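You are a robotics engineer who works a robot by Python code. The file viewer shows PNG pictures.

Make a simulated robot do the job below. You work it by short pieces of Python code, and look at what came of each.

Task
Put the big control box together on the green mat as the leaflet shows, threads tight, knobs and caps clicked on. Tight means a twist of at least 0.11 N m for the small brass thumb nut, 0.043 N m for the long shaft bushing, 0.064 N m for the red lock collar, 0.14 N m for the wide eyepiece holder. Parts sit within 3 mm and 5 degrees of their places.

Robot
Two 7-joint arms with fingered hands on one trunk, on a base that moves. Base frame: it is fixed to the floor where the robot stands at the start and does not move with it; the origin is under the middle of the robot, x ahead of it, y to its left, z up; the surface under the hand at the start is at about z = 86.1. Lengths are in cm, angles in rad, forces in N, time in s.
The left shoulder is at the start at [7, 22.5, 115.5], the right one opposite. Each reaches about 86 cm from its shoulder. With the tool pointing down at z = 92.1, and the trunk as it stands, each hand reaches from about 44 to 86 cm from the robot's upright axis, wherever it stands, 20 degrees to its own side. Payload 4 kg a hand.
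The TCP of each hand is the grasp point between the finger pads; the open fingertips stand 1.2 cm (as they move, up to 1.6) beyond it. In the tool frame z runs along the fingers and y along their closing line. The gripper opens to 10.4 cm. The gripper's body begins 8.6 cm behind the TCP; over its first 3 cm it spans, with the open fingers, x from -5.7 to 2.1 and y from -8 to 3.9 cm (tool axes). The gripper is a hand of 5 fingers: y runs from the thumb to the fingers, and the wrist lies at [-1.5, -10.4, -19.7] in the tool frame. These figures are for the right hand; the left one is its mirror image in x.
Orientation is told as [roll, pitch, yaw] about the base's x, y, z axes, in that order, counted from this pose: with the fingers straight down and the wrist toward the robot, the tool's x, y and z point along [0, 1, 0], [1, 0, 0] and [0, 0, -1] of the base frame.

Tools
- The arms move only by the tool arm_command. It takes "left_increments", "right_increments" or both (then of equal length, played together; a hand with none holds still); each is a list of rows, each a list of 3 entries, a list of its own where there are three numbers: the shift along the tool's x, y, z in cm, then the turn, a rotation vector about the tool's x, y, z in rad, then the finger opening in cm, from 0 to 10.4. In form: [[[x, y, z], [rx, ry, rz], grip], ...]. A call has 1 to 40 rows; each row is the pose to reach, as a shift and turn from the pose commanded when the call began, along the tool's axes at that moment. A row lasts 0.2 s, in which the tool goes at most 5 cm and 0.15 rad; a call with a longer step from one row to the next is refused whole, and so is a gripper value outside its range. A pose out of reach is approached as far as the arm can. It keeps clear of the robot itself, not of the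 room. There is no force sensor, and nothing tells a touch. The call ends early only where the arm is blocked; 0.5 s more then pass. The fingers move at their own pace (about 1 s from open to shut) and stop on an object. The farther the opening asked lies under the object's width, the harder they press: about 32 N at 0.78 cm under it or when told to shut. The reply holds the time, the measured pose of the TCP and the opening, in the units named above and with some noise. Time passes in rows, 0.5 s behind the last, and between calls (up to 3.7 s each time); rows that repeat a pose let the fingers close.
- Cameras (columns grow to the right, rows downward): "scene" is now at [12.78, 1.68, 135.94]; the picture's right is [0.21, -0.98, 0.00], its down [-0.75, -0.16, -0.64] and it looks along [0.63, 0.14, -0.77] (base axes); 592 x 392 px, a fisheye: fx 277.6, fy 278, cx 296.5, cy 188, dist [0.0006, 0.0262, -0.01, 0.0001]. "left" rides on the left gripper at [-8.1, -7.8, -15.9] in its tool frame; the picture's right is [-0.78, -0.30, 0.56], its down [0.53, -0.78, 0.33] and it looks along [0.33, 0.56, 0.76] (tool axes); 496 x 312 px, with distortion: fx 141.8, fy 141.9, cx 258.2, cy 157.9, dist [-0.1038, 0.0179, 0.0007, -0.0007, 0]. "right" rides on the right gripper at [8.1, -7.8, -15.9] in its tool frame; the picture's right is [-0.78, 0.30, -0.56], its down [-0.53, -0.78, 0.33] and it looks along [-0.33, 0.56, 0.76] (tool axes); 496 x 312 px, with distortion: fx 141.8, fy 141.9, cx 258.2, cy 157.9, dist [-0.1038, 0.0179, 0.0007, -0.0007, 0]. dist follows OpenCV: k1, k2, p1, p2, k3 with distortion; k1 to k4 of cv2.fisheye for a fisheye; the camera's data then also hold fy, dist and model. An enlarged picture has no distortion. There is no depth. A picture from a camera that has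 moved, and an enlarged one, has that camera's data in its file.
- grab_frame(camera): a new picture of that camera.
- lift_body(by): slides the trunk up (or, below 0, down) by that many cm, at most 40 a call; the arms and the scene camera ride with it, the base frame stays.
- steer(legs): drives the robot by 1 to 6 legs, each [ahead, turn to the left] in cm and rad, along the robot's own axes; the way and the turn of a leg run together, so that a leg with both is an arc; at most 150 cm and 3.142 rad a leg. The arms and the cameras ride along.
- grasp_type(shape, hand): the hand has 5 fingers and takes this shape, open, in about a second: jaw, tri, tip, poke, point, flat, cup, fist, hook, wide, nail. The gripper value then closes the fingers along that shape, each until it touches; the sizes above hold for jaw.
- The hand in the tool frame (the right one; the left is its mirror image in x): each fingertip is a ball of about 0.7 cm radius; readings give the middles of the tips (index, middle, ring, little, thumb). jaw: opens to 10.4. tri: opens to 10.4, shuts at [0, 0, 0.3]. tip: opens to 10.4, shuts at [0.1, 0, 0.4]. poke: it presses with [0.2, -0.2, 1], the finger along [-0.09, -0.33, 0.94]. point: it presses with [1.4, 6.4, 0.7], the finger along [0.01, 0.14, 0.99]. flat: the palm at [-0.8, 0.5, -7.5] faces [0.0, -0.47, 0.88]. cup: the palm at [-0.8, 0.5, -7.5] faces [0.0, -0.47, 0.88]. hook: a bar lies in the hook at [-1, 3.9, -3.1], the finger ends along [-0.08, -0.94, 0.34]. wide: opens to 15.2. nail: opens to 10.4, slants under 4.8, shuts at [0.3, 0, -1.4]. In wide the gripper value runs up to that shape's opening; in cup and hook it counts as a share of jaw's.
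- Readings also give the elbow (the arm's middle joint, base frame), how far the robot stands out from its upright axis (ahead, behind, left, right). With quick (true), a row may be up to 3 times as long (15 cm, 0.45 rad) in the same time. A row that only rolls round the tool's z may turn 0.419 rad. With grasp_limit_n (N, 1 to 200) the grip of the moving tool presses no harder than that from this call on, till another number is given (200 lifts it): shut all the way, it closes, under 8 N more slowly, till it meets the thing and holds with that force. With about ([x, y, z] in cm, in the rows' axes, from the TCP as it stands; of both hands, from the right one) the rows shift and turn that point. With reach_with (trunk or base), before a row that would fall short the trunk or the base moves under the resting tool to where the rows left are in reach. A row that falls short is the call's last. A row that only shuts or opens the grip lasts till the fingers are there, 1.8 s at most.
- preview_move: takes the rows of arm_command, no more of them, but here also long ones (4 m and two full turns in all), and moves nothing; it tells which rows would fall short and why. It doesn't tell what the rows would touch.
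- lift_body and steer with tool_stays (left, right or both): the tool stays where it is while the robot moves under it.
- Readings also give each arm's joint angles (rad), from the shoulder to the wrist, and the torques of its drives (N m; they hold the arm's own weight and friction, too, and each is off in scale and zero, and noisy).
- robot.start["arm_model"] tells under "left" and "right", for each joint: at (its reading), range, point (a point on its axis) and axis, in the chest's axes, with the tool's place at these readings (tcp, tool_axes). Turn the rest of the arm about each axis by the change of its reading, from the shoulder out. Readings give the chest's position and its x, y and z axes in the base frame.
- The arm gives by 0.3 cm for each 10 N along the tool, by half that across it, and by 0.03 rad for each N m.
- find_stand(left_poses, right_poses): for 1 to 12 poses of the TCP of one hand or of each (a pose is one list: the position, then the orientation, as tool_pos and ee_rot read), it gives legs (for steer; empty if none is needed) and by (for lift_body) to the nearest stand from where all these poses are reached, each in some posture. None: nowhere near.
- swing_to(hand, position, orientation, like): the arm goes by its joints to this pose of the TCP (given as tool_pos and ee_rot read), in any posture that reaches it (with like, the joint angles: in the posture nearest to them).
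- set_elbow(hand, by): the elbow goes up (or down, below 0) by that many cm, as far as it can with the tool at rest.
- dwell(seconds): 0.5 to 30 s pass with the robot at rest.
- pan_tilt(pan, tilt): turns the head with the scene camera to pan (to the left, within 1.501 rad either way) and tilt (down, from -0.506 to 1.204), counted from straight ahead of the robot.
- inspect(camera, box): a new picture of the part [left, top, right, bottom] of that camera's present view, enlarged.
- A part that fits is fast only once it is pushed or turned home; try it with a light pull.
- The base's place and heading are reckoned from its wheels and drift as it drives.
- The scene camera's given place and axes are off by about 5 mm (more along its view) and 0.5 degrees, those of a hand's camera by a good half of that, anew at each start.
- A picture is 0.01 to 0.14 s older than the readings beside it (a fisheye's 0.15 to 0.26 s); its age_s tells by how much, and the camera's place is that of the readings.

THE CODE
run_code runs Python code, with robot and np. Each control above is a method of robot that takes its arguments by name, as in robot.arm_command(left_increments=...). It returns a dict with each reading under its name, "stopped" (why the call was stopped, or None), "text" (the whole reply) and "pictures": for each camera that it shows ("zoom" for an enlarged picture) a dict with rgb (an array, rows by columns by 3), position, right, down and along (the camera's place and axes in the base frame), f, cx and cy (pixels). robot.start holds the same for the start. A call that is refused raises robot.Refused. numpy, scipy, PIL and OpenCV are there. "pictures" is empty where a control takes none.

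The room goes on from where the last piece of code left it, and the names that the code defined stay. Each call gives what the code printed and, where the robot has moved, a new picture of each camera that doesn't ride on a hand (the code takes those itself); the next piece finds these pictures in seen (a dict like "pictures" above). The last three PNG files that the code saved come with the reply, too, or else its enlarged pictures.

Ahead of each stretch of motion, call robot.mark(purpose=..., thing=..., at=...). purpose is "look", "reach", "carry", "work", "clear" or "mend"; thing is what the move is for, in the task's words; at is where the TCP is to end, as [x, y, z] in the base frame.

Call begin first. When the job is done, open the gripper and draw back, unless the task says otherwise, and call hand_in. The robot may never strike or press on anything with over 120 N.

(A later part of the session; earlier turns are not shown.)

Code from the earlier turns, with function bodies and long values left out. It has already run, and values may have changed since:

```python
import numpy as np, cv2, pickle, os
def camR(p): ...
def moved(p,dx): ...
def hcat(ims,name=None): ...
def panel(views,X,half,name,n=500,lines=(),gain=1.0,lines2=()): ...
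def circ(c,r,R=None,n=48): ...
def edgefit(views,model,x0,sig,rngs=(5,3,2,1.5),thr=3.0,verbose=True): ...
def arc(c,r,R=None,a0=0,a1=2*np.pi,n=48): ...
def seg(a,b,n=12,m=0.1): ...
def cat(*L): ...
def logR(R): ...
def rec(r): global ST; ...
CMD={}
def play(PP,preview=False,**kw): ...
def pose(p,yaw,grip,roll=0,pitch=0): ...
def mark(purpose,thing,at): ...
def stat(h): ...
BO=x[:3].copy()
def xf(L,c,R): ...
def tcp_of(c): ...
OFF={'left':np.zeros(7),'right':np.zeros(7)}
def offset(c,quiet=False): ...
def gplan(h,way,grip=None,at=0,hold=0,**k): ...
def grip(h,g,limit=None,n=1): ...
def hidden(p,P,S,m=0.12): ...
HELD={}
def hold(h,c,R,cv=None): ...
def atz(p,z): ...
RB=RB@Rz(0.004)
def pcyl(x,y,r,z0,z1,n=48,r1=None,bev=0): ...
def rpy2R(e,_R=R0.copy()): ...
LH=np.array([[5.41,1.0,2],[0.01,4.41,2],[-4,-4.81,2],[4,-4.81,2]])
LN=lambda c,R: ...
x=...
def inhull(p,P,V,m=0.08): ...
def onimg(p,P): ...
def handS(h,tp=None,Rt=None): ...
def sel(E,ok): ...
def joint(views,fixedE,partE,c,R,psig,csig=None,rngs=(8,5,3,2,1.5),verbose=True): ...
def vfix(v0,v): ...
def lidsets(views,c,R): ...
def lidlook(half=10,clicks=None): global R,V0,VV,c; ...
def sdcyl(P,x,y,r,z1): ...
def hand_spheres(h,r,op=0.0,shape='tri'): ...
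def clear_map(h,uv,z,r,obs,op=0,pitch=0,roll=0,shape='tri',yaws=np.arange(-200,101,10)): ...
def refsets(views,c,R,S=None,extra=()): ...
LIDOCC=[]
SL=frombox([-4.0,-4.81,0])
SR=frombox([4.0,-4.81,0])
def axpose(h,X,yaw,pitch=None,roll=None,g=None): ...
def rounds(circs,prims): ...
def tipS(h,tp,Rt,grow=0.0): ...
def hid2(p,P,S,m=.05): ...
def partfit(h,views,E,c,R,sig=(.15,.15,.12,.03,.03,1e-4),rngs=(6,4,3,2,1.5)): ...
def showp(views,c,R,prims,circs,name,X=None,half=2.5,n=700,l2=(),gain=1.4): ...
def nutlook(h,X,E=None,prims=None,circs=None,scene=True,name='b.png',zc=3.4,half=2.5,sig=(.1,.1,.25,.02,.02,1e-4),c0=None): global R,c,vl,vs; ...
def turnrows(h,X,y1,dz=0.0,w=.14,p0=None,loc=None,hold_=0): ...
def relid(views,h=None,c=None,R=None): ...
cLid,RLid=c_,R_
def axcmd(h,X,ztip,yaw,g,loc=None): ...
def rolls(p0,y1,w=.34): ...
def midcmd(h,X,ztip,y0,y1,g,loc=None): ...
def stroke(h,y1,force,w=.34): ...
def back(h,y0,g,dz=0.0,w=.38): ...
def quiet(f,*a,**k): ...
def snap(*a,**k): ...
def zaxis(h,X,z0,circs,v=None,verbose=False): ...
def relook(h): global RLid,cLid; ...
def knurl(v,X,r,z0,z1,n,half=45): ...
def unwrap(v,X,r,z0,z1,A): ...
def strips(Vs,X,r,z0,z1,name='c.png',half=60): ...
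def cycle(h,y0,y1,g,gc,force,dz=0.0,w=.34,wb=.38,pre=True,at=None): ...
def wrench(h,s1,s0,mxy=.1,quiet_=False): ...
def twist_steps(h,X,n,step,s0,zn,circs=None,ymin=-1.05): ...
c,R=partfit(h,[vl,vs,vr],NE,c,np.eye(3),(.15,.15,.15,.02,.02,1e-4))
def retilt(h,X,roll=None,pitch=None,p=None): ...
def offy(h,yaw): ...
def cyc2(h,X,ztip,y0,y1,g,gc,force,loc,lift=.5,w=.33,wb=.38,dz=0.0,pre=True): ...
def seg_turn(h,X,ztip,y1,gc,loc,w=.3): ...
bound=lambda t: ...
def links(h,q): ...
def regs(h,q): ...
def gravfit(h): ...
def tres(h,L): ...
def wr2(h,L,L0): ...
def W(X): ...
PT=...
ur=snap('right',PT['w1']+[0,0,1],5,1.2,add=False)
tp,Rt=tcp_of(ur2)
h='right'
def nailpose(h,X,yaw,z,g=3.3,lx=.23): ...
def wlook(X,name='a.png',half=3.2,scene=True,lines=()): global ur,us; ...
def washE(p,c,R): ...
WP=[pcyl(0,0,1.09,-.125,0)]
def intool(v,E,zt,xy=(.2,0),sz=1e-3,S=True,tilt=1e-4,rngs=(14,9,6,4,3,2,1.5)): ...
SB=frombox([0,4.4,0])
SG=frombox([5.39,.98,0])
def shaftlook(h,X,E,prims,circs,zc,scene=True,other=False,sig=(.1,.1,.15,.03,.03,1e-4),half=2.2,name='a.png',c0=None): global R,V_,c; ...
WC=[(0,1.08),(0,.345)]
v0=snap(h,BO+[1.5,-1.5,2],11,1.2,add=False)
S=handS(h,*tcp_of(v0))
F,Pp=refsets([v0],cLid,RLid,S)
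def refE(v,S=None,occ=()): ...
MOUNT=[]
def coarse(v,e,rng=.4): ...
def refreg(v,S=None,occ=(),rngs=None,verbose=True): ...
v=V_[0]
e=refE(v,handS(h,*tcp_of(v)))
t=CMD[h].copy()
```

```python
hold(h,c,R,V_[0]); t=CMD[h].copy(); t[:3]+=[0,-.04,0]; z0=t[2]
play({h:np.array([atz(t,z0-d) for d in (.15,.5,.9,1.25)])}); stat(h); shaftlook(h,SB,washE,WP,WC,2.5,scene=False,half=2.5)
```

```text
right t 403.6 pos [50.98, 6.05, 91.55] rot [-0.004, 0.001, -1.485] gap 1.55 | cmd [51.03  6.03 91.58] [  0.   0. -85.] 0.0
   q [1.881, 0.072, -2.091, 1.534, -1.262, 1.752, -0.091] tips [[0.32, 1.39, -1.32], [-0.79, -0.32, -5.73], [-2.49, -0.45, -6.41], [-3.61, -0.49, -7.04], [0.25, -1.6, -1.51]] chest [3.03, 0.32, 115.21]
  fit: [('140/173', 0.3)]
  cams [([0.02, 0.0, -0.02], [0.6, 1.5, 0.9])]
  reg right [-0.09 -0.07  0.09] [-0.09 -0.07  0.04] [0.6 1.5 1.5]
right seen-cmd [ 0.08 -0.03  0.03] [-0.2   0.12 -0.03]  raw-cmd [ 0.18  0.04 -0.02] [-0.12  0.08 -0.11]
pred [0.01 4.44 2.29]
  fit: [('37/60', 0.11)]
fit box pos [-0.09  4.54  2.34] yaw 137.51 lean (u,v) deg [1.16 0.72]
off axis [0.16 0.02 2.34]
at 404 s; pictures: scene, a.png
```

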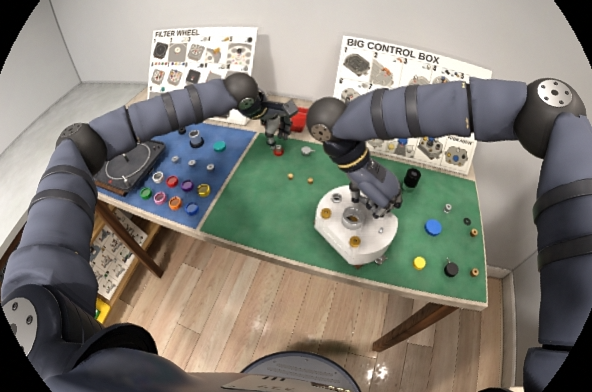

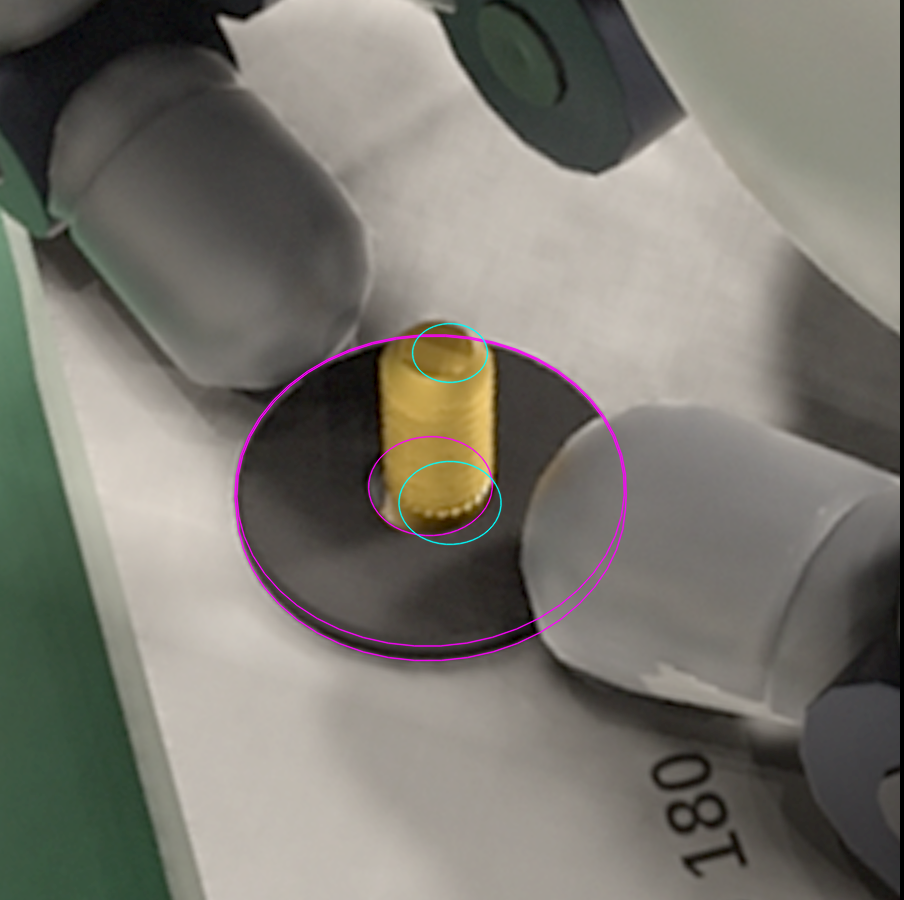

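```python
mark('clear','washer',CMD[h][:3]+[0,0,2.5]); grip(h,3.3,5)
c2=PT['w2']+[-.09,.11,.1]; OFF[h]=np.r_[.2,0,-.04,0,0,0,0]; t=nailpose(h,c2,-45,86.5,lx=.35)
mark('reach','washer',t[:3])
P=gplan(h,[atz(CMD[h],95.2),pose([60,-12,94],-55,3.3),atz(t,89.5),t],3.3); print(len(P)); play({h:P}); stat(h)
wlook(c2,scene=True); c_,R_=intool(ur,washE,.15,xy=(.35,0)); c_,R_=intool(ur,washE,.15,xy=(.35,0),sz=.3)
us=refreg(snap('scene',BO+[0,0,2],12,1.2,add=False)); panel([us],SB+[0,0,2.5],2,'b.png',600,gain=1.5,lines=[circ(SB+[0,0,2.125],1.08)]);
```

```text
11
right t 407.9 pos [61.92, -17.78, 86.64] rot [0.0, 0.003, -0.79] gap 3.28 | cmd [ 61.99 -17.75  86.54] [  0.   0. -45.] 3.3
   q [1.805, 0.894, -2.164, 1.93, -2.136, 1.485, -0.941] tips [[0.12, 2.39, -1.38], [-0.77, -0.45, -4.74], [-2.48, -0.79, -5.45], [-3.66, -0.87, -6.26], [0.18, -2.55, -1.57]] chest [3.04, 0.31, 115.24]
right seen-cmd [ 0.03 -0.15 -0.06] [-0.04  0.22 -0.38]  raw-cmd [ 0.03 -0.15 -0.06] [-0.04  0.22 -0.38]
  fit: [('63/66', 0.2)]
  in tool [0.57 0.03 0.15] lean [-0.  -0.2]
  fit: [('62/66', 0.18)]
  in tool [0.6  0.   0.09] lean [-0.  -0.2]
  fit: [('333/383', 0.16)]
  cams [([0.0, -0.0, 0.0], [0.2, 0.1, -0.2])]
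  reg scene [ 0.03 -0.09  0.02] [ 0.1  -0.09  0.13] [ 0.2  2.4 -0.9]
at 408 s; pictures: scene, a.png, b.png
```

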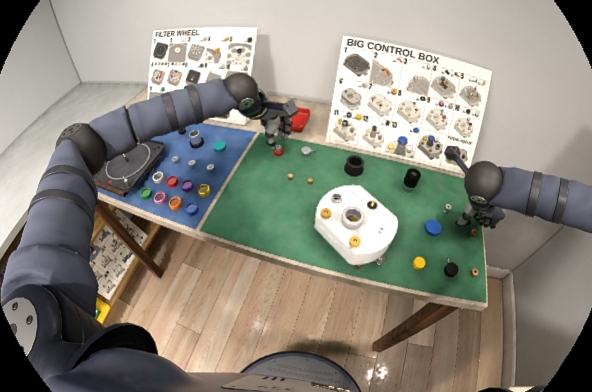

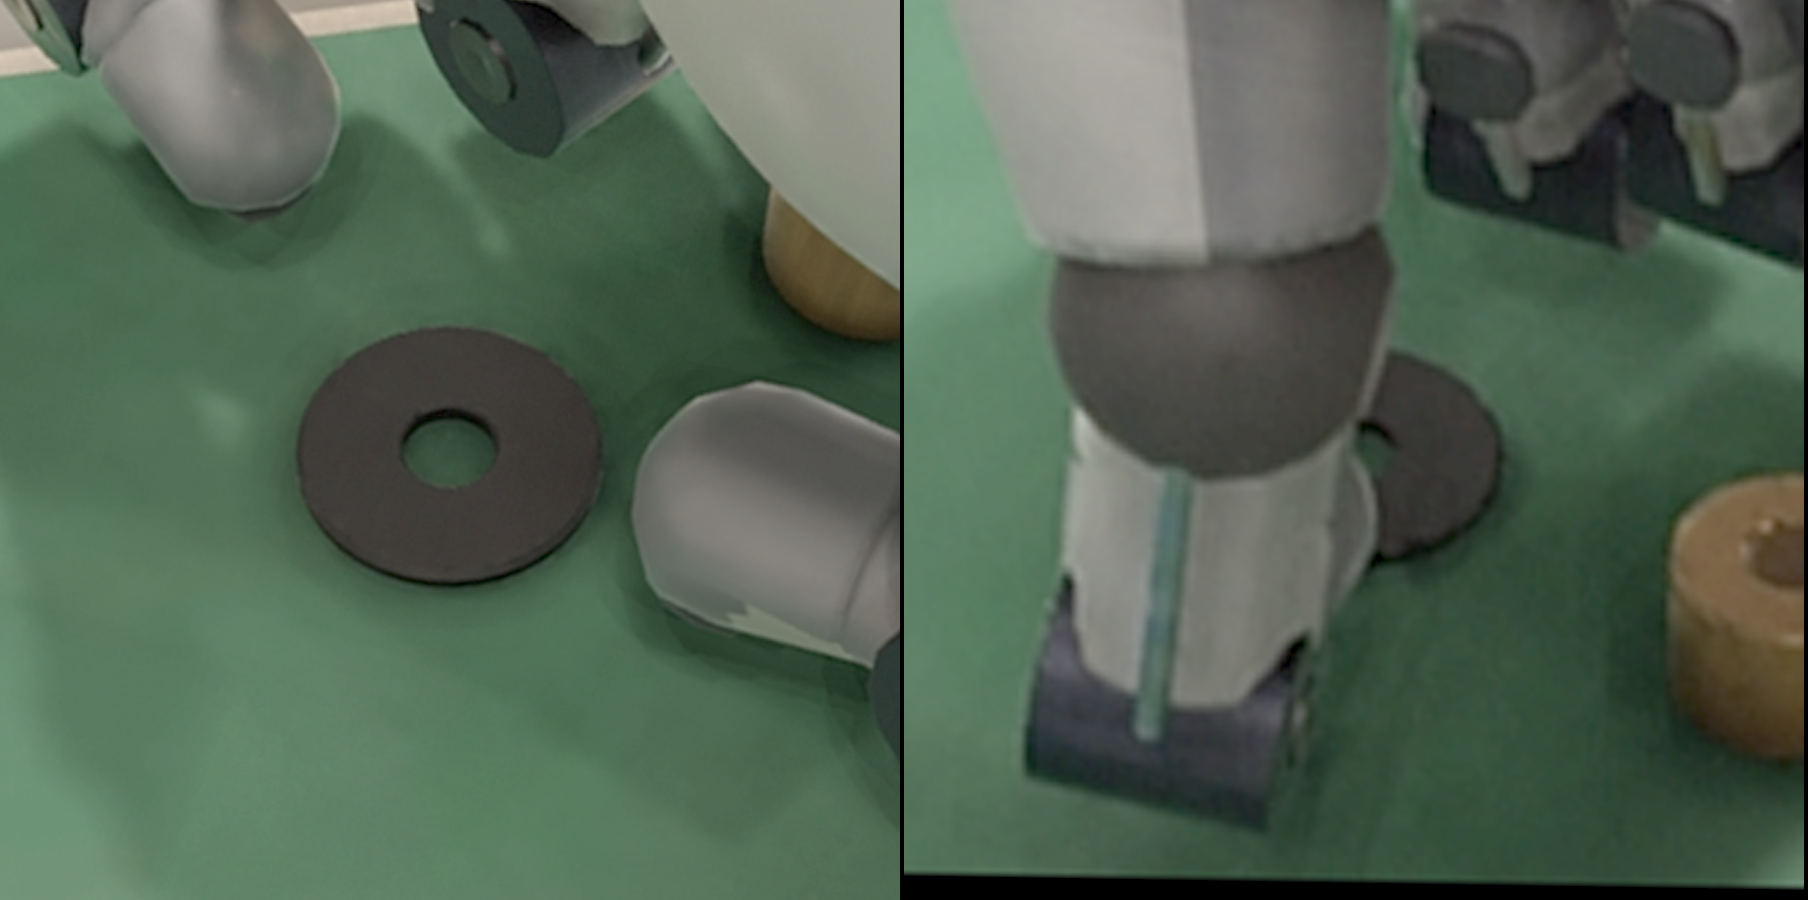

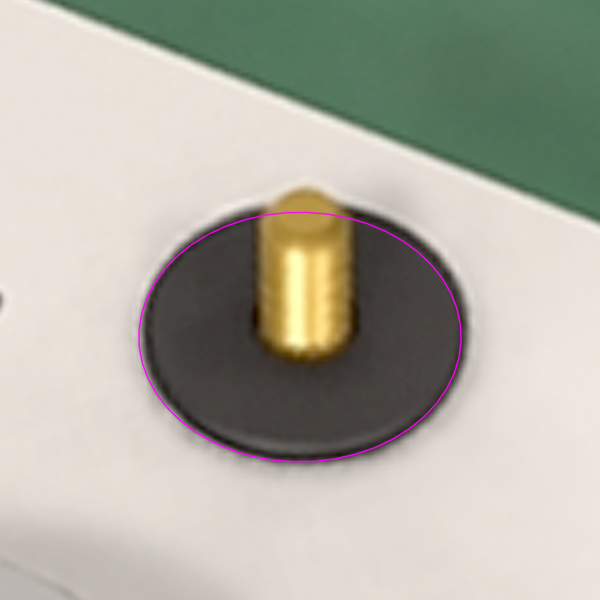

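```python
t=CMD[h].copy(); t[:3]+=rpy2R(t[3:6])@[.25,.08,1.03]; mark('reach','washer',t[:3])
play({h:np.array([atz(t,t[2]+.4),t])}); wlook(c2,scene=False); c_,R_=intool(ur,washE,-.9,xy=(.35,0),sz=.3)
```

```text
right seen-cmd [ 0.16 -0.22  0.04] [ 0.07  0.08 -0.32]  raw-cmd [ 0.16 -0.22  0.04] [ 0.07  0.08 -0.32]
  fit: [('57/66', 0.26)]
  in tool [ 0.31 -0.15 -0.86] lean [ 0.1 -0.1]
at 409 s; pictures: scene, a.png
```

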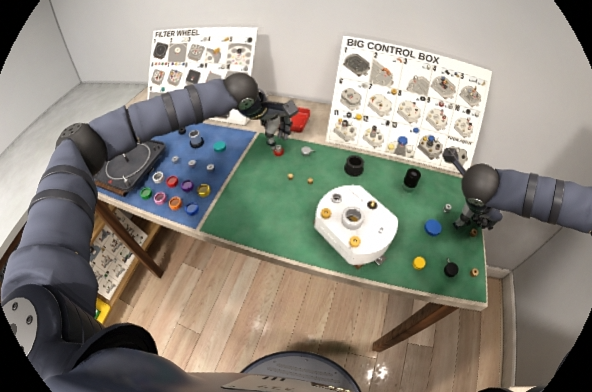

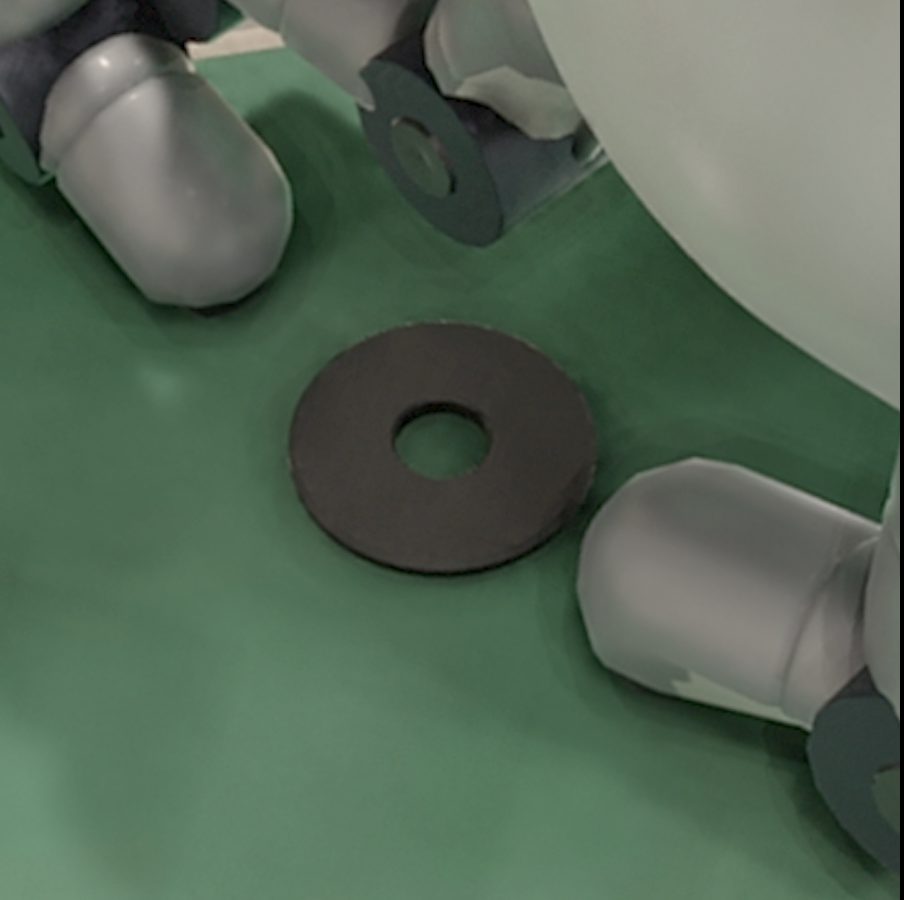

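```python
grip(h,0,5); print(ST['right_finger_gap'],ST['right_fingertips'])
if 1.2<ST['right_finger_gap']<1.9:
    mark('carry','washer',SG+[0,0,3.2]); p=CMD[h].copy(); play({h:np.array([atz(p,p[2]+d) for d in (.4,1.1,1.9,2.7,3.3)])}); stat(h)
wlook(CMD[h][:3]+[0,0,.9],scene=False); c_,R_=intool(ur,washE,-.87,xy=(.5,-.12),sz=.3,tilt=.1)
```

```text
2.33 [[0.34, 1.63, -1.4], [-0.77, -0.45, -4.74], [-2.48, -0.79, -5.45], [-3.66, -0.87, -6.26], [0.33, -1.91, -1.54]]
right seen-cmd [ 0.08 -0.27 -0.03] [0.07 0.06 0.09]  raw-cmd [ 0.08 -0.27 -0.03] [0.07 0.06 0.09]
  fit: [('53/66', 0.16)]
  in tool [ 0.42 -0.21 -0.94] lean [-1.1  0.1]
at 410 s; pictures: scene, a.png
```

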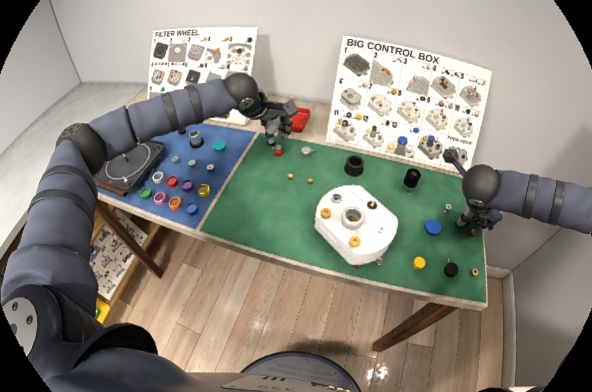

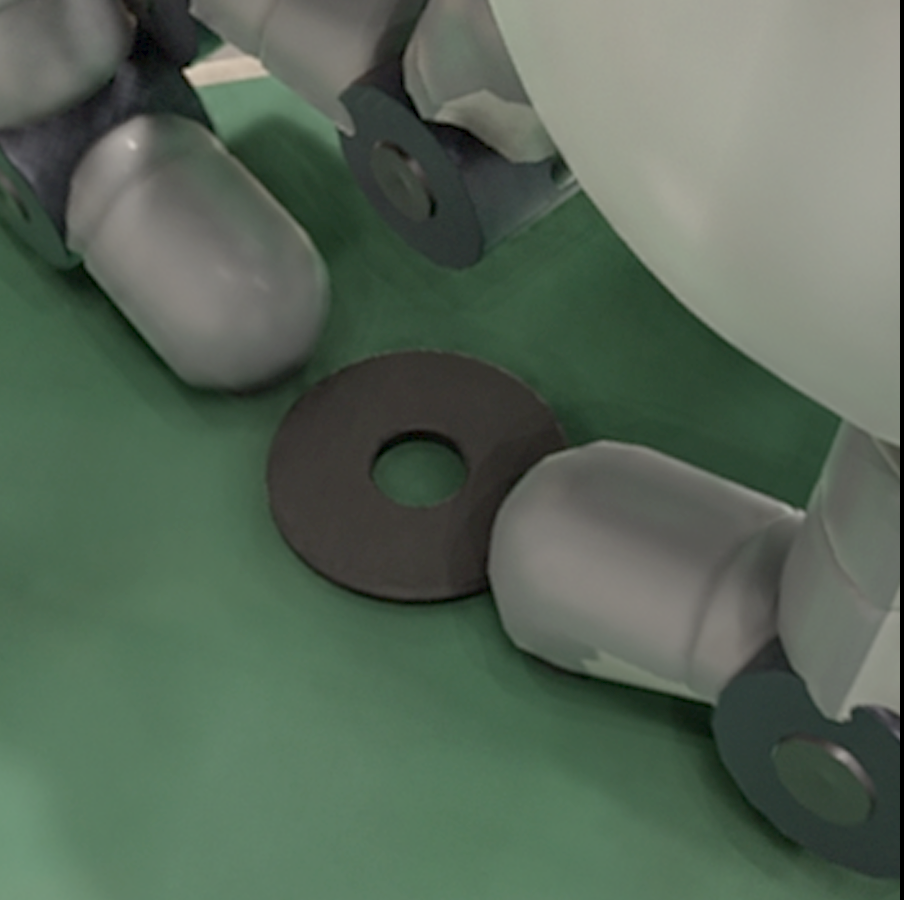

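```python
r=robot.grab_frame(camera='right'); print(r.get('time_s'),r.get('right_finger_gap'),r.get('right_fingertips'))
wlook(CMD[h][:3]+[0,0,.9],scene=False); c_,R_=intool(ur,washE,-.87,xy=(.5,-.12),sz=.3,tilt=.1)
```

```text
None None None
right seen-cmd [ 0.06 -0.26 -0.02] [0.06 0.08 0.1 ]  raw-cmd [ 0.06 -0.26 -0.02] [0.06 0.08 0.1 ]
  fit: [('50/66', 0.12)]
  in tool [ 0.47 -0.19 -0.94] lean [-1.1  0. ]
at 410 s; pictures: a.png
```

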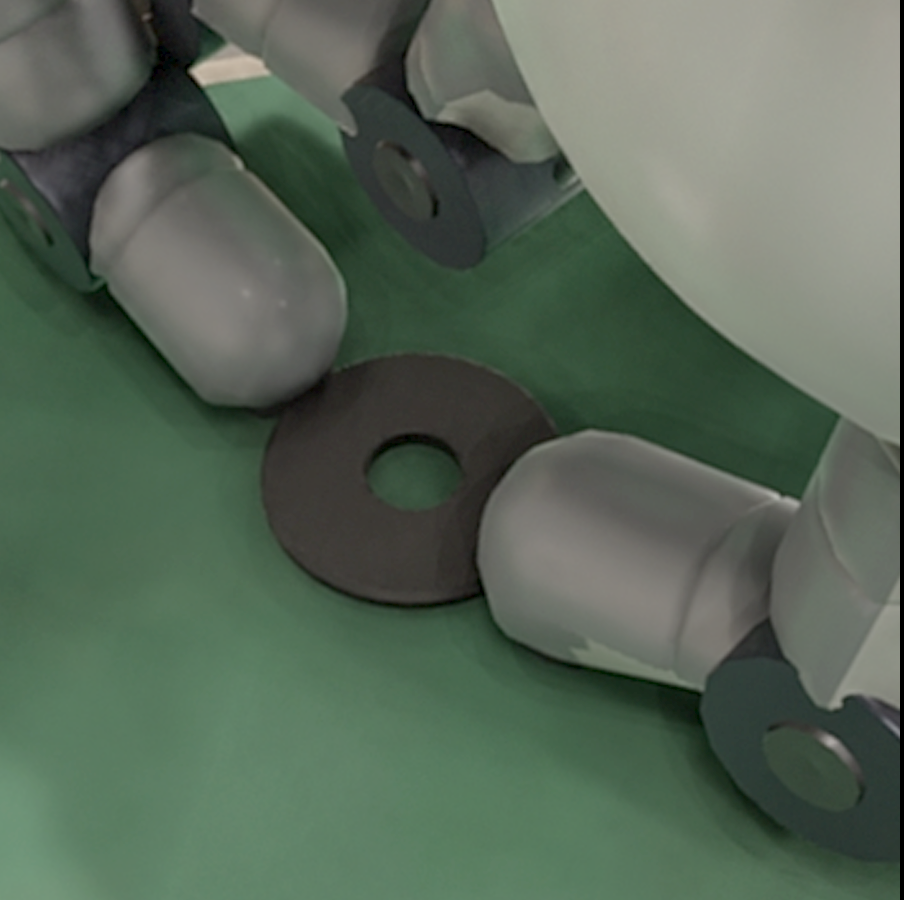

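```python
mark('carry','washer',SG+[0,0,3.2]); p=CMD[h].copy(); play({h:np.array([atz(p,p[2]+d) for d in (.3,1.0,1.8,2.6,3.2)])}); stat(h)
wlook(CMD[h][:3]+[0,0,.9],scene=False); c_,R_=intool(ur,washE,-.87,xy=(.5,-.12),sz=.3,tilt=.1)
```

```text
right t 411.7 pos [62.27, -17.65, 88.66] rot [0.001, 0.003, -0.781] gap 1.45 | cmd [ 62.22 -17.63  88.71] [  0.   0. -45.] 0.0
   q [1.843, 0.908, -2.14, 1.941, -2.108, 1.513, -0.984] tips [[0.34, 1.39, -1.28], [-0.79, -0.3, -5.69], [-2.51, -0.54, -6.4], [-3.68, -0.68, -6.97], [0.38, -1.69, -1.34]] chest [3.03, 0.31, 115.24]
right seen-cmd [ 0.13 -0.15 -0.15] [ 0.11 -0.06  0.26]  raw-cmd [ 0.13 -0.15 -0.15] [ 0.11 -0.06  0.26]
  fit: [('49/49', 0.12)]
  in tool [ 0.42 -0.15 -0.82] lean [0.1 0.9]
at 412 s; pictures: scene, a.png
```

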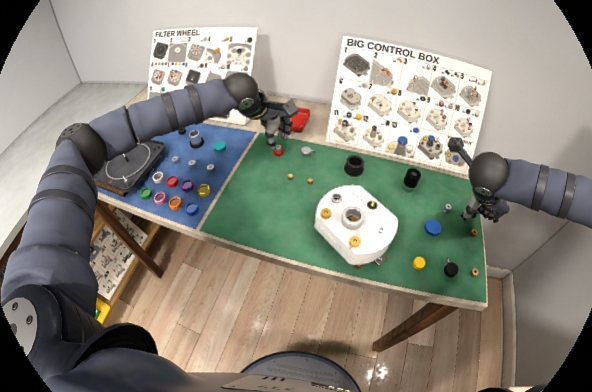

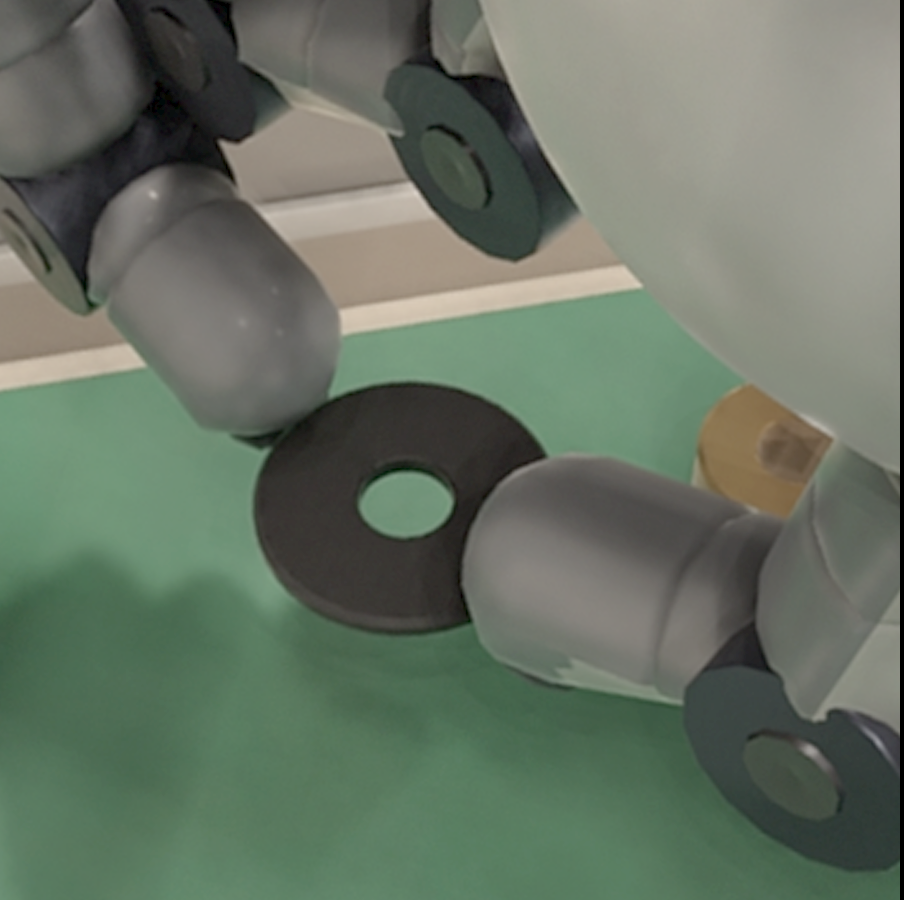

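```python
hold('right',c_,R_,ur); print(HELD['right'][0])
ul=snap('left',PT['red']+[0,0,-.5],4,1.2,add=False); us=snap('scene',PT['red']+[0,0,-.5],4,1.2,add=False); offset(ul)
hcat([panel([v],PT['red']+[0,0,-.7],2.2,None,900,gain=1.5,lines=[circ(PT['red'],.81),circ(PT['red'],.32),circ(PT['red']-[0,0,1.38],1.38),circ(PT['red']-[0,0,2.14],1.38)]) for v in (ul,us)],'a.png')
```

```text
[ 0.42 -0.15 -0.82]
left seen-cmd [-0.2  -0.41  0.12] [-0.13  0.14  0.01]  raw-cmd [-0.2  -0.41  0.12] [-0.13  0.14  0.01]
at 412 s; pictures: a.png
```

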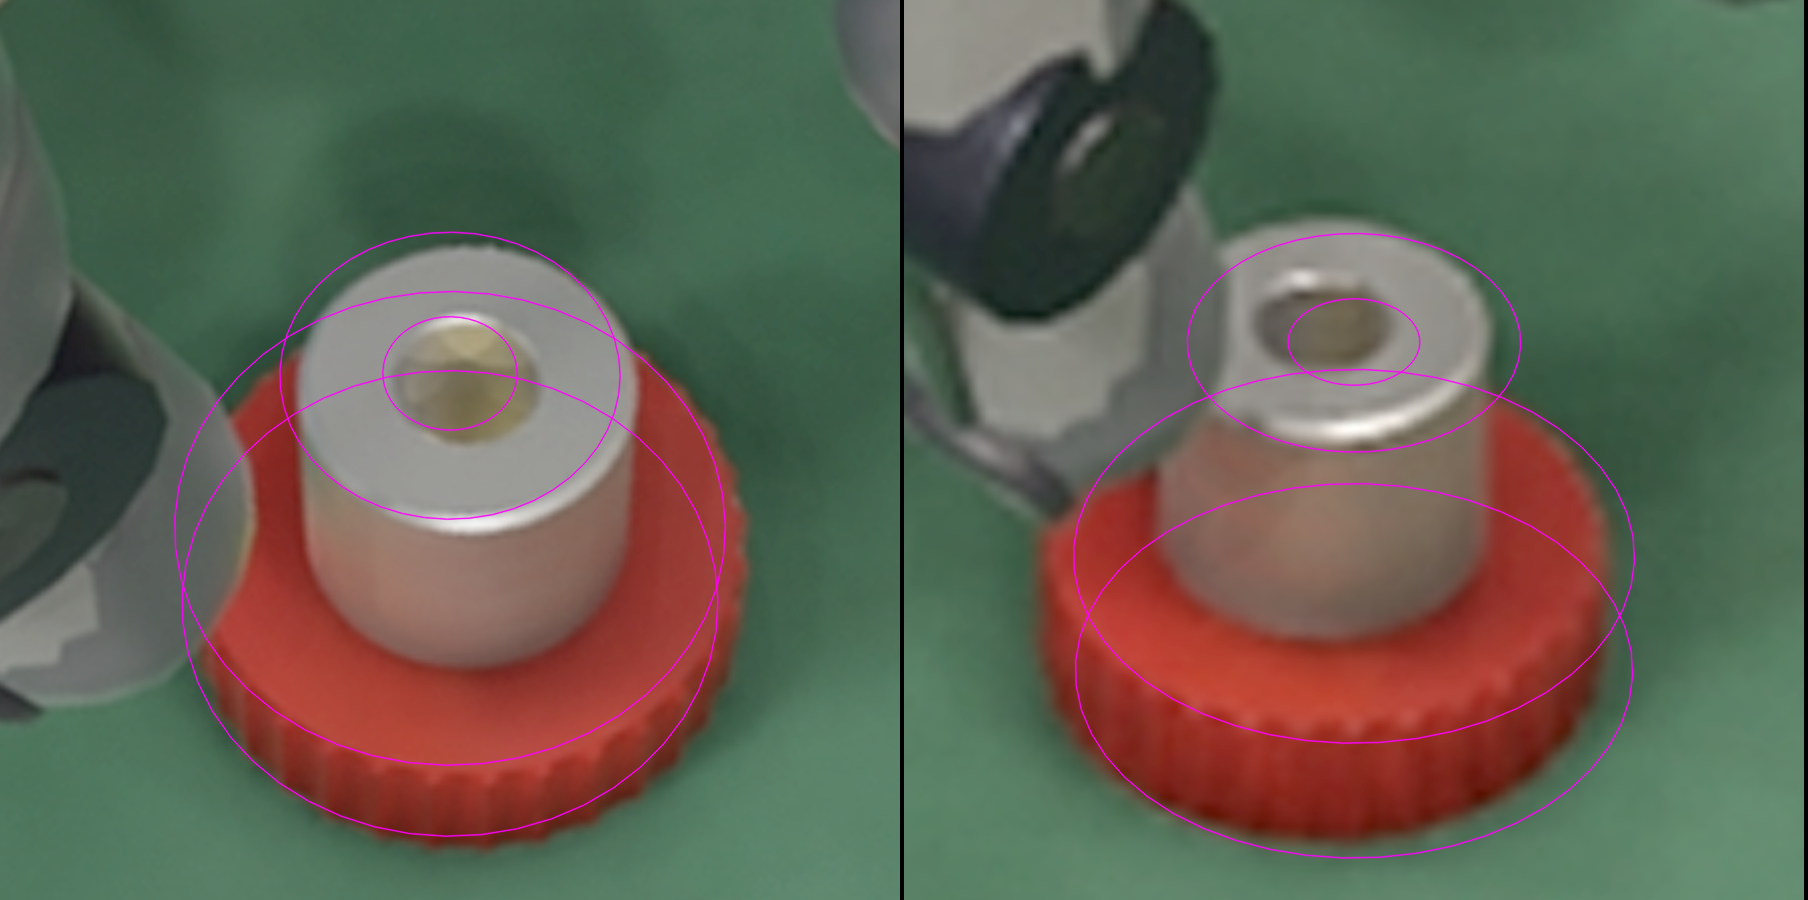

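```python
def turned(spec):
    """spec: (z,r,a0,a1) arcs, angles counted from the side that faces the camera; and cylinders for the side lines"""
    arcs,cyl=spec
    def E(p,c,R):
        a=np.arctan2(*((p['position']-c)@R)[1::-1]); L=[arc([0,0,z],r,None,a+a0,a+a1,int(max(8,6*r*(a1-a0)))) for z,r,a0,a1 in arcs]
        d=np.hypot(*((p['position']-c)@R)[:2])
        for r,z0,z1 in cyl:
            for s in (-1,1):
                b=a+s*np.arccos(r/d); q=r*np.array([np.cos(b),np.sin(b)]); L.append(seg([*q,z0],[*q,z1],int(max(3,10*(z1-z0)))))
        return cat(*L)
    return E
def redspec(x): return ([(-.02,x[0],1.7,4.6),(0,.335,-1.3,1.3),(x[1],x[0],-1.3,1.3),(x[3],x[2],-1.4,1.4),(x[1],x[2],1.6,2.2),(x[1],x[2],-2.2,-1.6)],[(x[0],x[1]+.1,-.15)])
S1=tipS('left',*tcp_of(ul),.1)
def m(x,i,p):
    e=turned(redspec(x[3:7]))(p,x[:3],np.eye(3)); e=[q+x[:3]+(x[7:10] if i else 0) for q in e]; return e
x=edgefit([ul,us],m,np.r_[PT['red']+[.03,-.08,0],.8,-1.38,1.39,-2.14,0,.2,0],[.2,.2,.05,.03,.1,.05,.1,.2,.2,.05],rngs=(8,6,4,3,2,1.5)); print(x.round(3))
RX=x[3:7].copy(); redE=turned(redspec(RX)); RP=[pcyl(0,0,RX[0],RX[1],0),pcyl(0,0,RX[2],RX[3],RX[1])]; RC=[(0,RX[0]),(0,.335),(RX[1],RX[0])]
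cR=x[:3].copy(); tp,Rt=tcp_of(ul); print('in tool',Rt.T@(cR-tp))
showp([ul],cR,np.eye(3),RP,RC,'a.png',cR-[0,0,.8],2.2)
```

```text
Traceback (most recent call last):
  File "code242", line 16, in <module>
    x=edgefit([ul,us],m,np.r_[PT['red']+[.03,-.08,0],.8,-1.38,1.39,-2.14,0,.2,0],[.2,.2,.05,.03,.1,.05,.1,.2,.2,.05],rngs=(8,6,4,3,2,1.5)); print(x.round(3))
ValueError: operands could not be broadcast together with shapes (91,2) (94,2)
at 412 s; pictures: none, as the robot has not moved
```

```python
def turned(spec,nom=None):
    arcs,cyl=spec; na,nc=nom or spec
    def E(p,c,R):
        a=np.arctan2(*((p['position']-c)@R)[1::-1]); L=[arc([0,0,z],r,None,a+a0,a+a1,int(max(8,6*n[1]*(a1-a0)))) for (z,r,a0,a1),n in zip(arcs,na)]
        d=np.hypot(*((p['position']-c)@R)[:2])
        for (r,z0,z1),n in zip(cyl,nc):
            for s in (-1,1):
                b=a+s*np.arccos(r/d); q=r*np.array([np.cos(b),np.sin(b)]); L.append(seg([*q,z0],[*q,z1],int(max(3,10*(n[2]-n[1])))))
        return cat(*L)
    return E
def shapefit(views,specf,c0,x0,sx,sc=(.2,.2,.05),rngs=(8,6,4,3,2,1.5),shift=.15):
    k=len(x0); nom=specf(x0)
    def m(x,i,p):
        o=x[:3]+(x[k+3*i:k+3*i+3] if i else 0); return [q+o for q in turned(specf(x[3:3+k]),nom)(p,o,np.eye(3))]
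    x=edgefit(views,m,np.r_[c0,x0,np.zeros(3*len(views)-3)],np.r_[sc,sx,np.tile([shift,shift,shift/3],len(views)-1)],rngs=rngs); print(x.round(3)); return x[:3].copy(),x[3:3+k].copy()
cR,RX=shapefit([ul,us],redspec,PT['red']+[.03,-.08,0],[.8,-1.38,1.39,-2.14],[.03,.1,.05,.1],rngs=(12,8,6,4,3,2,1.5))
redE=turned(redspec(RX)); RP=[pcyl(0,0,RX[0],RX[1],0),pcyl(0,0,RX[2],RX[3],RX[1])]; RC=[(0,RX[0]),(0,.335),(RX[1],RX[0])]
tp,Rt=tcp_of(ul); print('in tool',Rt.T@(cR-tp))
showp([ul],cR,np.eye(3),RP,RC,'a.png',cR-[0,0,.8],2.2)
```

```text
fit: [('86/94', 0.21), ('78/94', 0.14)]
[62.19 34.19 88.26  0.81 -1.32  1.37 -2.15  0.01  0.3  -0.01]
in tool [0.31 0.21 2.46]
at 412 s; pictures: a.png
```

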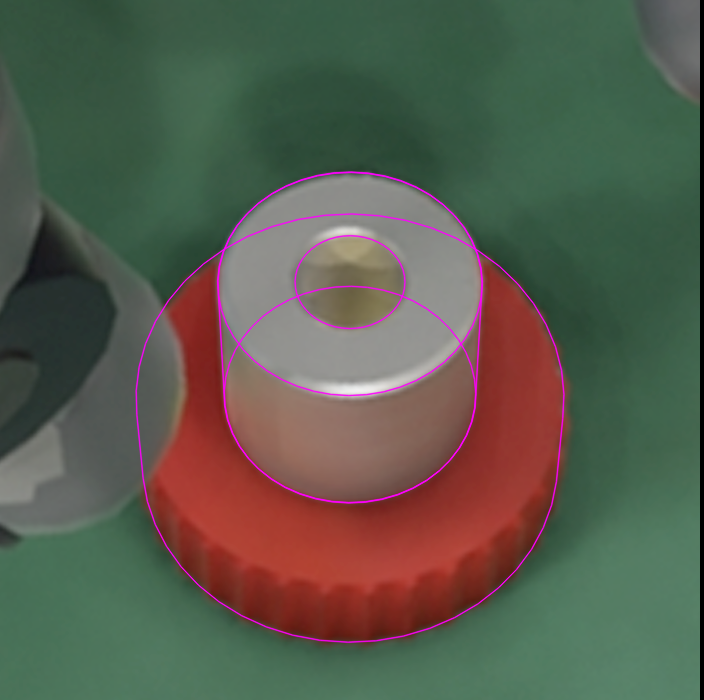

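```python
tl=CMD['left'].copy(); tl[:3]+=rpy2R(tl[3:6])@[.33,.10,2.47]
h='right'; OFF[h]=np.r_[.1,-.1,0,0,0,0,0]; t=axpose(h,SG+[0,0,3.8],-45)
mark('carry','washer',t[:3])
P=gplan(h,[pose([59,-13,94.5],-45,0),atz(t,95.4),t],0,v=3.2); PL=gplan('left',[atz(tl,89.8),tl],3.2,v=1.0)
play({h:P,'left':PL}); stat(h); stat('left')
shaftlook(h,SG,washE,WP,WC,3.3,scene=False,half=1.8)
```

```text
right t 414.6 pos [45.74, 2.43, 92.91] rot [0.003, 0.0, -0.784] gap 1.46 | cmd [45.8   2.41 93.1 ] [  0.   0. -45.] 0.0
   q [1.927, 0.255, -1.997, 2.089, -1.635, 1.73, -0.335] tips [[0.34, 1.39, -1.28], [-0.77, -0.24, -5.33], [-2.52, -0.55, -6.14], [-3.74, -0.77, -6.66], [0.38, -1.69, -1.34]] chest [3.05, 0.38, 115.28]
left t 414.6 pos [62.27, 34.46, 88.14] rot [-0.001, 0.001, 0.002] gap 3.19 | cmd [62.28 34.63 88.13] [0. 0. 0.] 3.2
   q [1.426, 0.696, -1.581, 1.48, 1.084, -0.92, 0.677] tips [[-0.92, 2.27, 0.44], [0.82, 2.27, 0.31], [2.52, -0.69, -5.53], [3.63, -0.77, -6.21], [-0.03, -2.35, 0.23]] chest [3.05, 0.38, 115.28]
  fit: [('204/276', 0.35)]
  cams [([0.01, 0.01, -0.0], [-0.7, 0.3, -0.0])]
  reg right [-0.01 -0.12  0.05] [-0.02 -0.11  0.03] [-0.8  0.4  1.6]
right seen-cmd [ 0.08 -0.2  -0.08] [0.04 0.1  0.12]  raw-cmd [ 0.1  -0.08 -0.12] [0.09 0.12 0.03]
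pred [5.49 1.01 3.72]
  fit: [('49/49', 0.13)]
fit box pos [5.43 1.01 3.74] yaw 115.26 lean (u,v) deg [0.85 0.88]
off axis [ 0.01 -0.05  3.74]
at 415 s; pictures: scene, a.png
```

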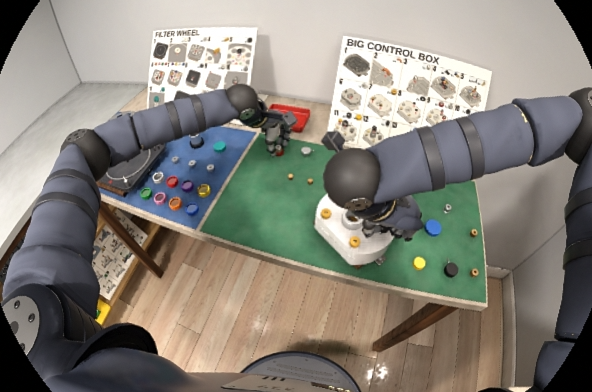

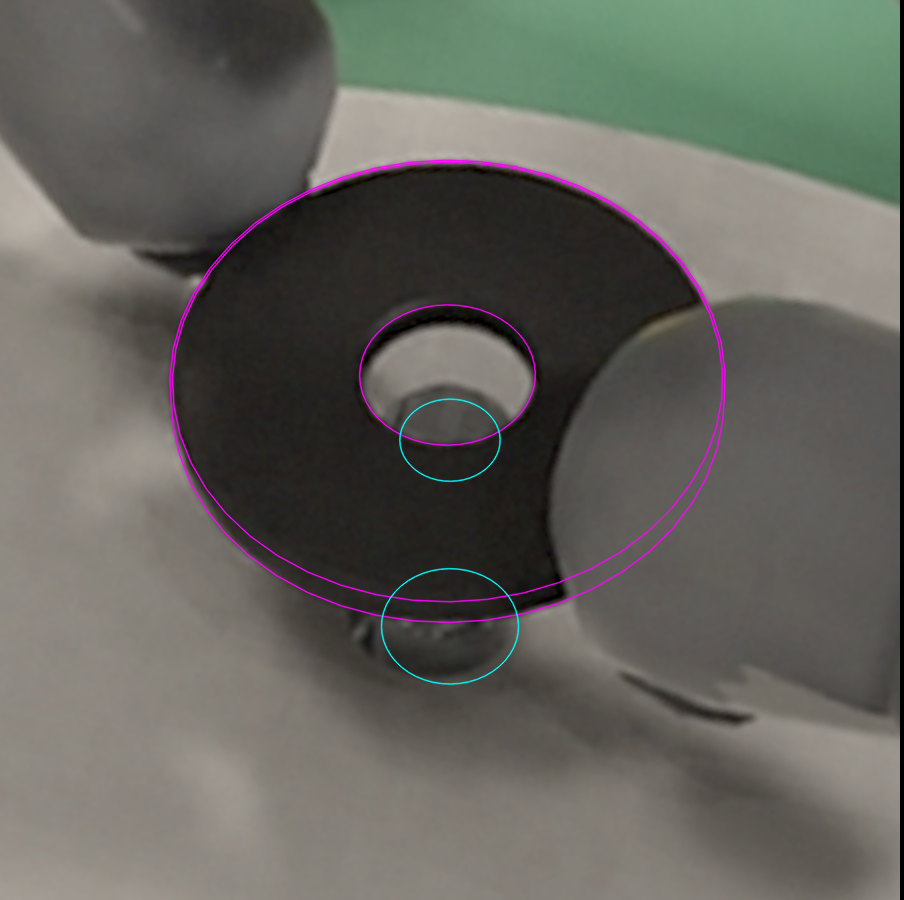

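```python
hold(h,c,R,V_[0]); t=CMD[h].copy(); t[:3]+=[-.02,0,0]; z0=t[2]
play({h:np.array([atz(t,z0-d) for d in (.25,.55,.9,1.25,1.45)])}); stat(h); shaftlook(h,SG,washE,WP,WC,2.5,scene=False,half=2.5)
ul=snap('left',PT['red']+[0,0,-.5],4,1.2,add=False); c_,R_=intool(ul,redE,-.07,xy=(-.05,.1),sz=.1)
showp([ul],c_,R_,RP,RC,'b.png',c_-[0,0,.6],3)
```

```text
right t 415.8 pos [45.91, 2.45, 91.63] rot [0.002, 0.003, -0.781] gap 1.45 | cmd [45.78  2.41 91.65] [  0.   0. -45.] 0.0
   q [1.899, 0.243, -2.018, 2.08, -1.665, 1.716, -0.321] tips [[0.34, 1.39, -1.28], [-0.77, -0.24, -5.33], [-2.52, -0.55, -6.14], [-3.74, -0.77, -6.66], [0.38, -1.69, -1.34]] chest [3.06, 0.38, 115.28]
  fit: [('191/263', 0.3)]
  cams [([0.0, -0.0, -0.0], [0.1, 0.1, 0.2])]
  reg right [-0.26 -0.07 -0.01] [-0.24 -0.11 -0.02] [2.  1.  0.3]
right seen-cmd [ 0.16 -0.1  -0.04] [0.06 0.22 0.15]  raw-cmd [ 0.42 -0.02 -0.  ] [0.02 0.1  0.13]
pred [5.32 1.02 2.33]
  fit: [('35/49', 0.11)]
fit box pos [5.26 1.03 2.31] yaw 115.29 lean (u,v) deg [ 0.36 -0.03]
off axis [0.1  0.09 2.31]
  fit: [('82/89', 0.19)]
  in tool [-0.07 -0.02 -0.12] lean [-0.1 -0.1]
at 416 s; pictures: scene, a.png, b.png
```

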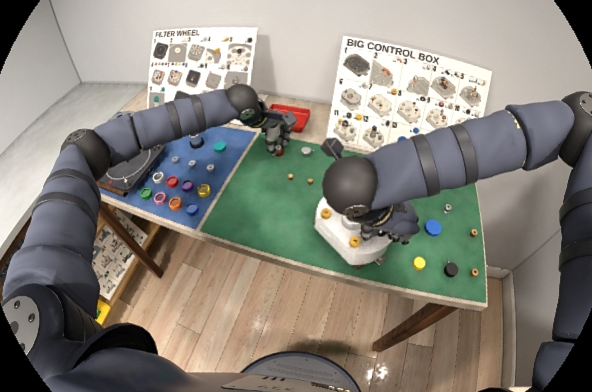

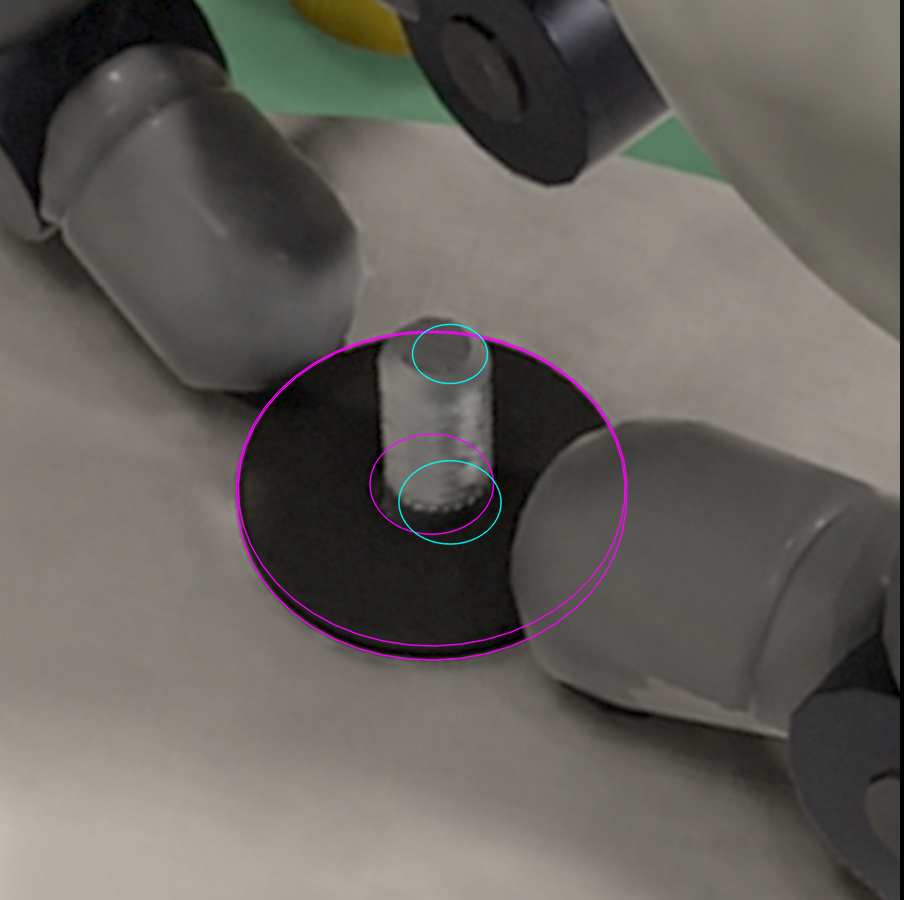

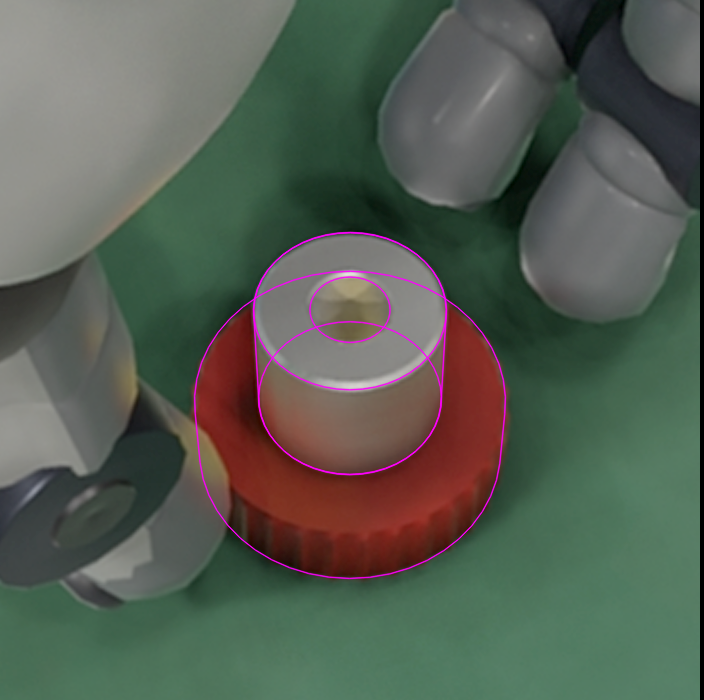

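```python
a=CMD['right'].copy(); a[6]=3.3; b=CMD['left'].copy(); b[6]=0
mark('reach','red lock collar',b[:3])
play({'right':np.array([a]),'left':np.array([b])},grasp_limit_n=7); stat('left'); stat('right')
cB=PT['bush']+[-.07,.12,.07]
P=gplan('right',[atz(a,95.3),pose([58,-8,95.5],-90,3.3),pose([cB[0],cB[1],93.5],-140,3.3)],3.3); print(len(P)); print(play({'right':P},preview=True))
ul=snap('left',PT['red']+[0,0,-.5],4,1.2,add=False); c_,R_=intool(ul,redE,-.12,xy=(-.05,.1),sz=.1,tilt=.04)
showp([ul],c_,R_,RP,RC,'b.png',c_-[0,0,.6],3)
```

```text
left t 417.5 pos [62.32, 34.43, 88.11] rot [-0.001, 0.003, 0.002] gap 1.16 | cmd [62.28 34.63 88.13] [0. 0. 0.] 0.0
   q [1.426, 0.696, -1.581, 1.48, 1.084, -0.92, 0.677] tips [[-1.03, 1.18, 0.48], [0.86, 1.33, 0.25], [2.47, -0.72, -6.05], [3.58, -0.8, -6.44], [-0.02, -1.28, 0.33]] chest [3.06, 0.36, 115.31]
right t 417.5 pos [45.96, 2.29, 91.55] rot [0.001, 0.001, -0.785] gap 3.51 | cmd [45.78  2.41 91.65] [  0.   0. -45.] 3.3
   q [1.899, 0.248, -2.019, 2.08, -1.667, 1.716, -0.323] tips [[0.21, 2.31, -1.45], [-0.77, -0.4, -4.71], [-2.55, -0.77, -5.52], [-3.57, -0.84, -6.26], [0.3, -2.37, -1.46]] chest [3.06, 0.36, 115.31]
16
every row is in reach
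right fingertips at the last pose, as now bent (base frame): [[61.9, -13.1, 94.9], [63.3, -10.6, 98.2], [62.4, -9.1, 99.0], [61.8, -8.2, 99.7], [65.5, -10.1, 95.0]]
  fit: [('46/48', 0.22)]
  in tool [-0.    0.23 -0.15] lean [-0.3  1.7]
at 418 s; pictures: scene, b.png
```

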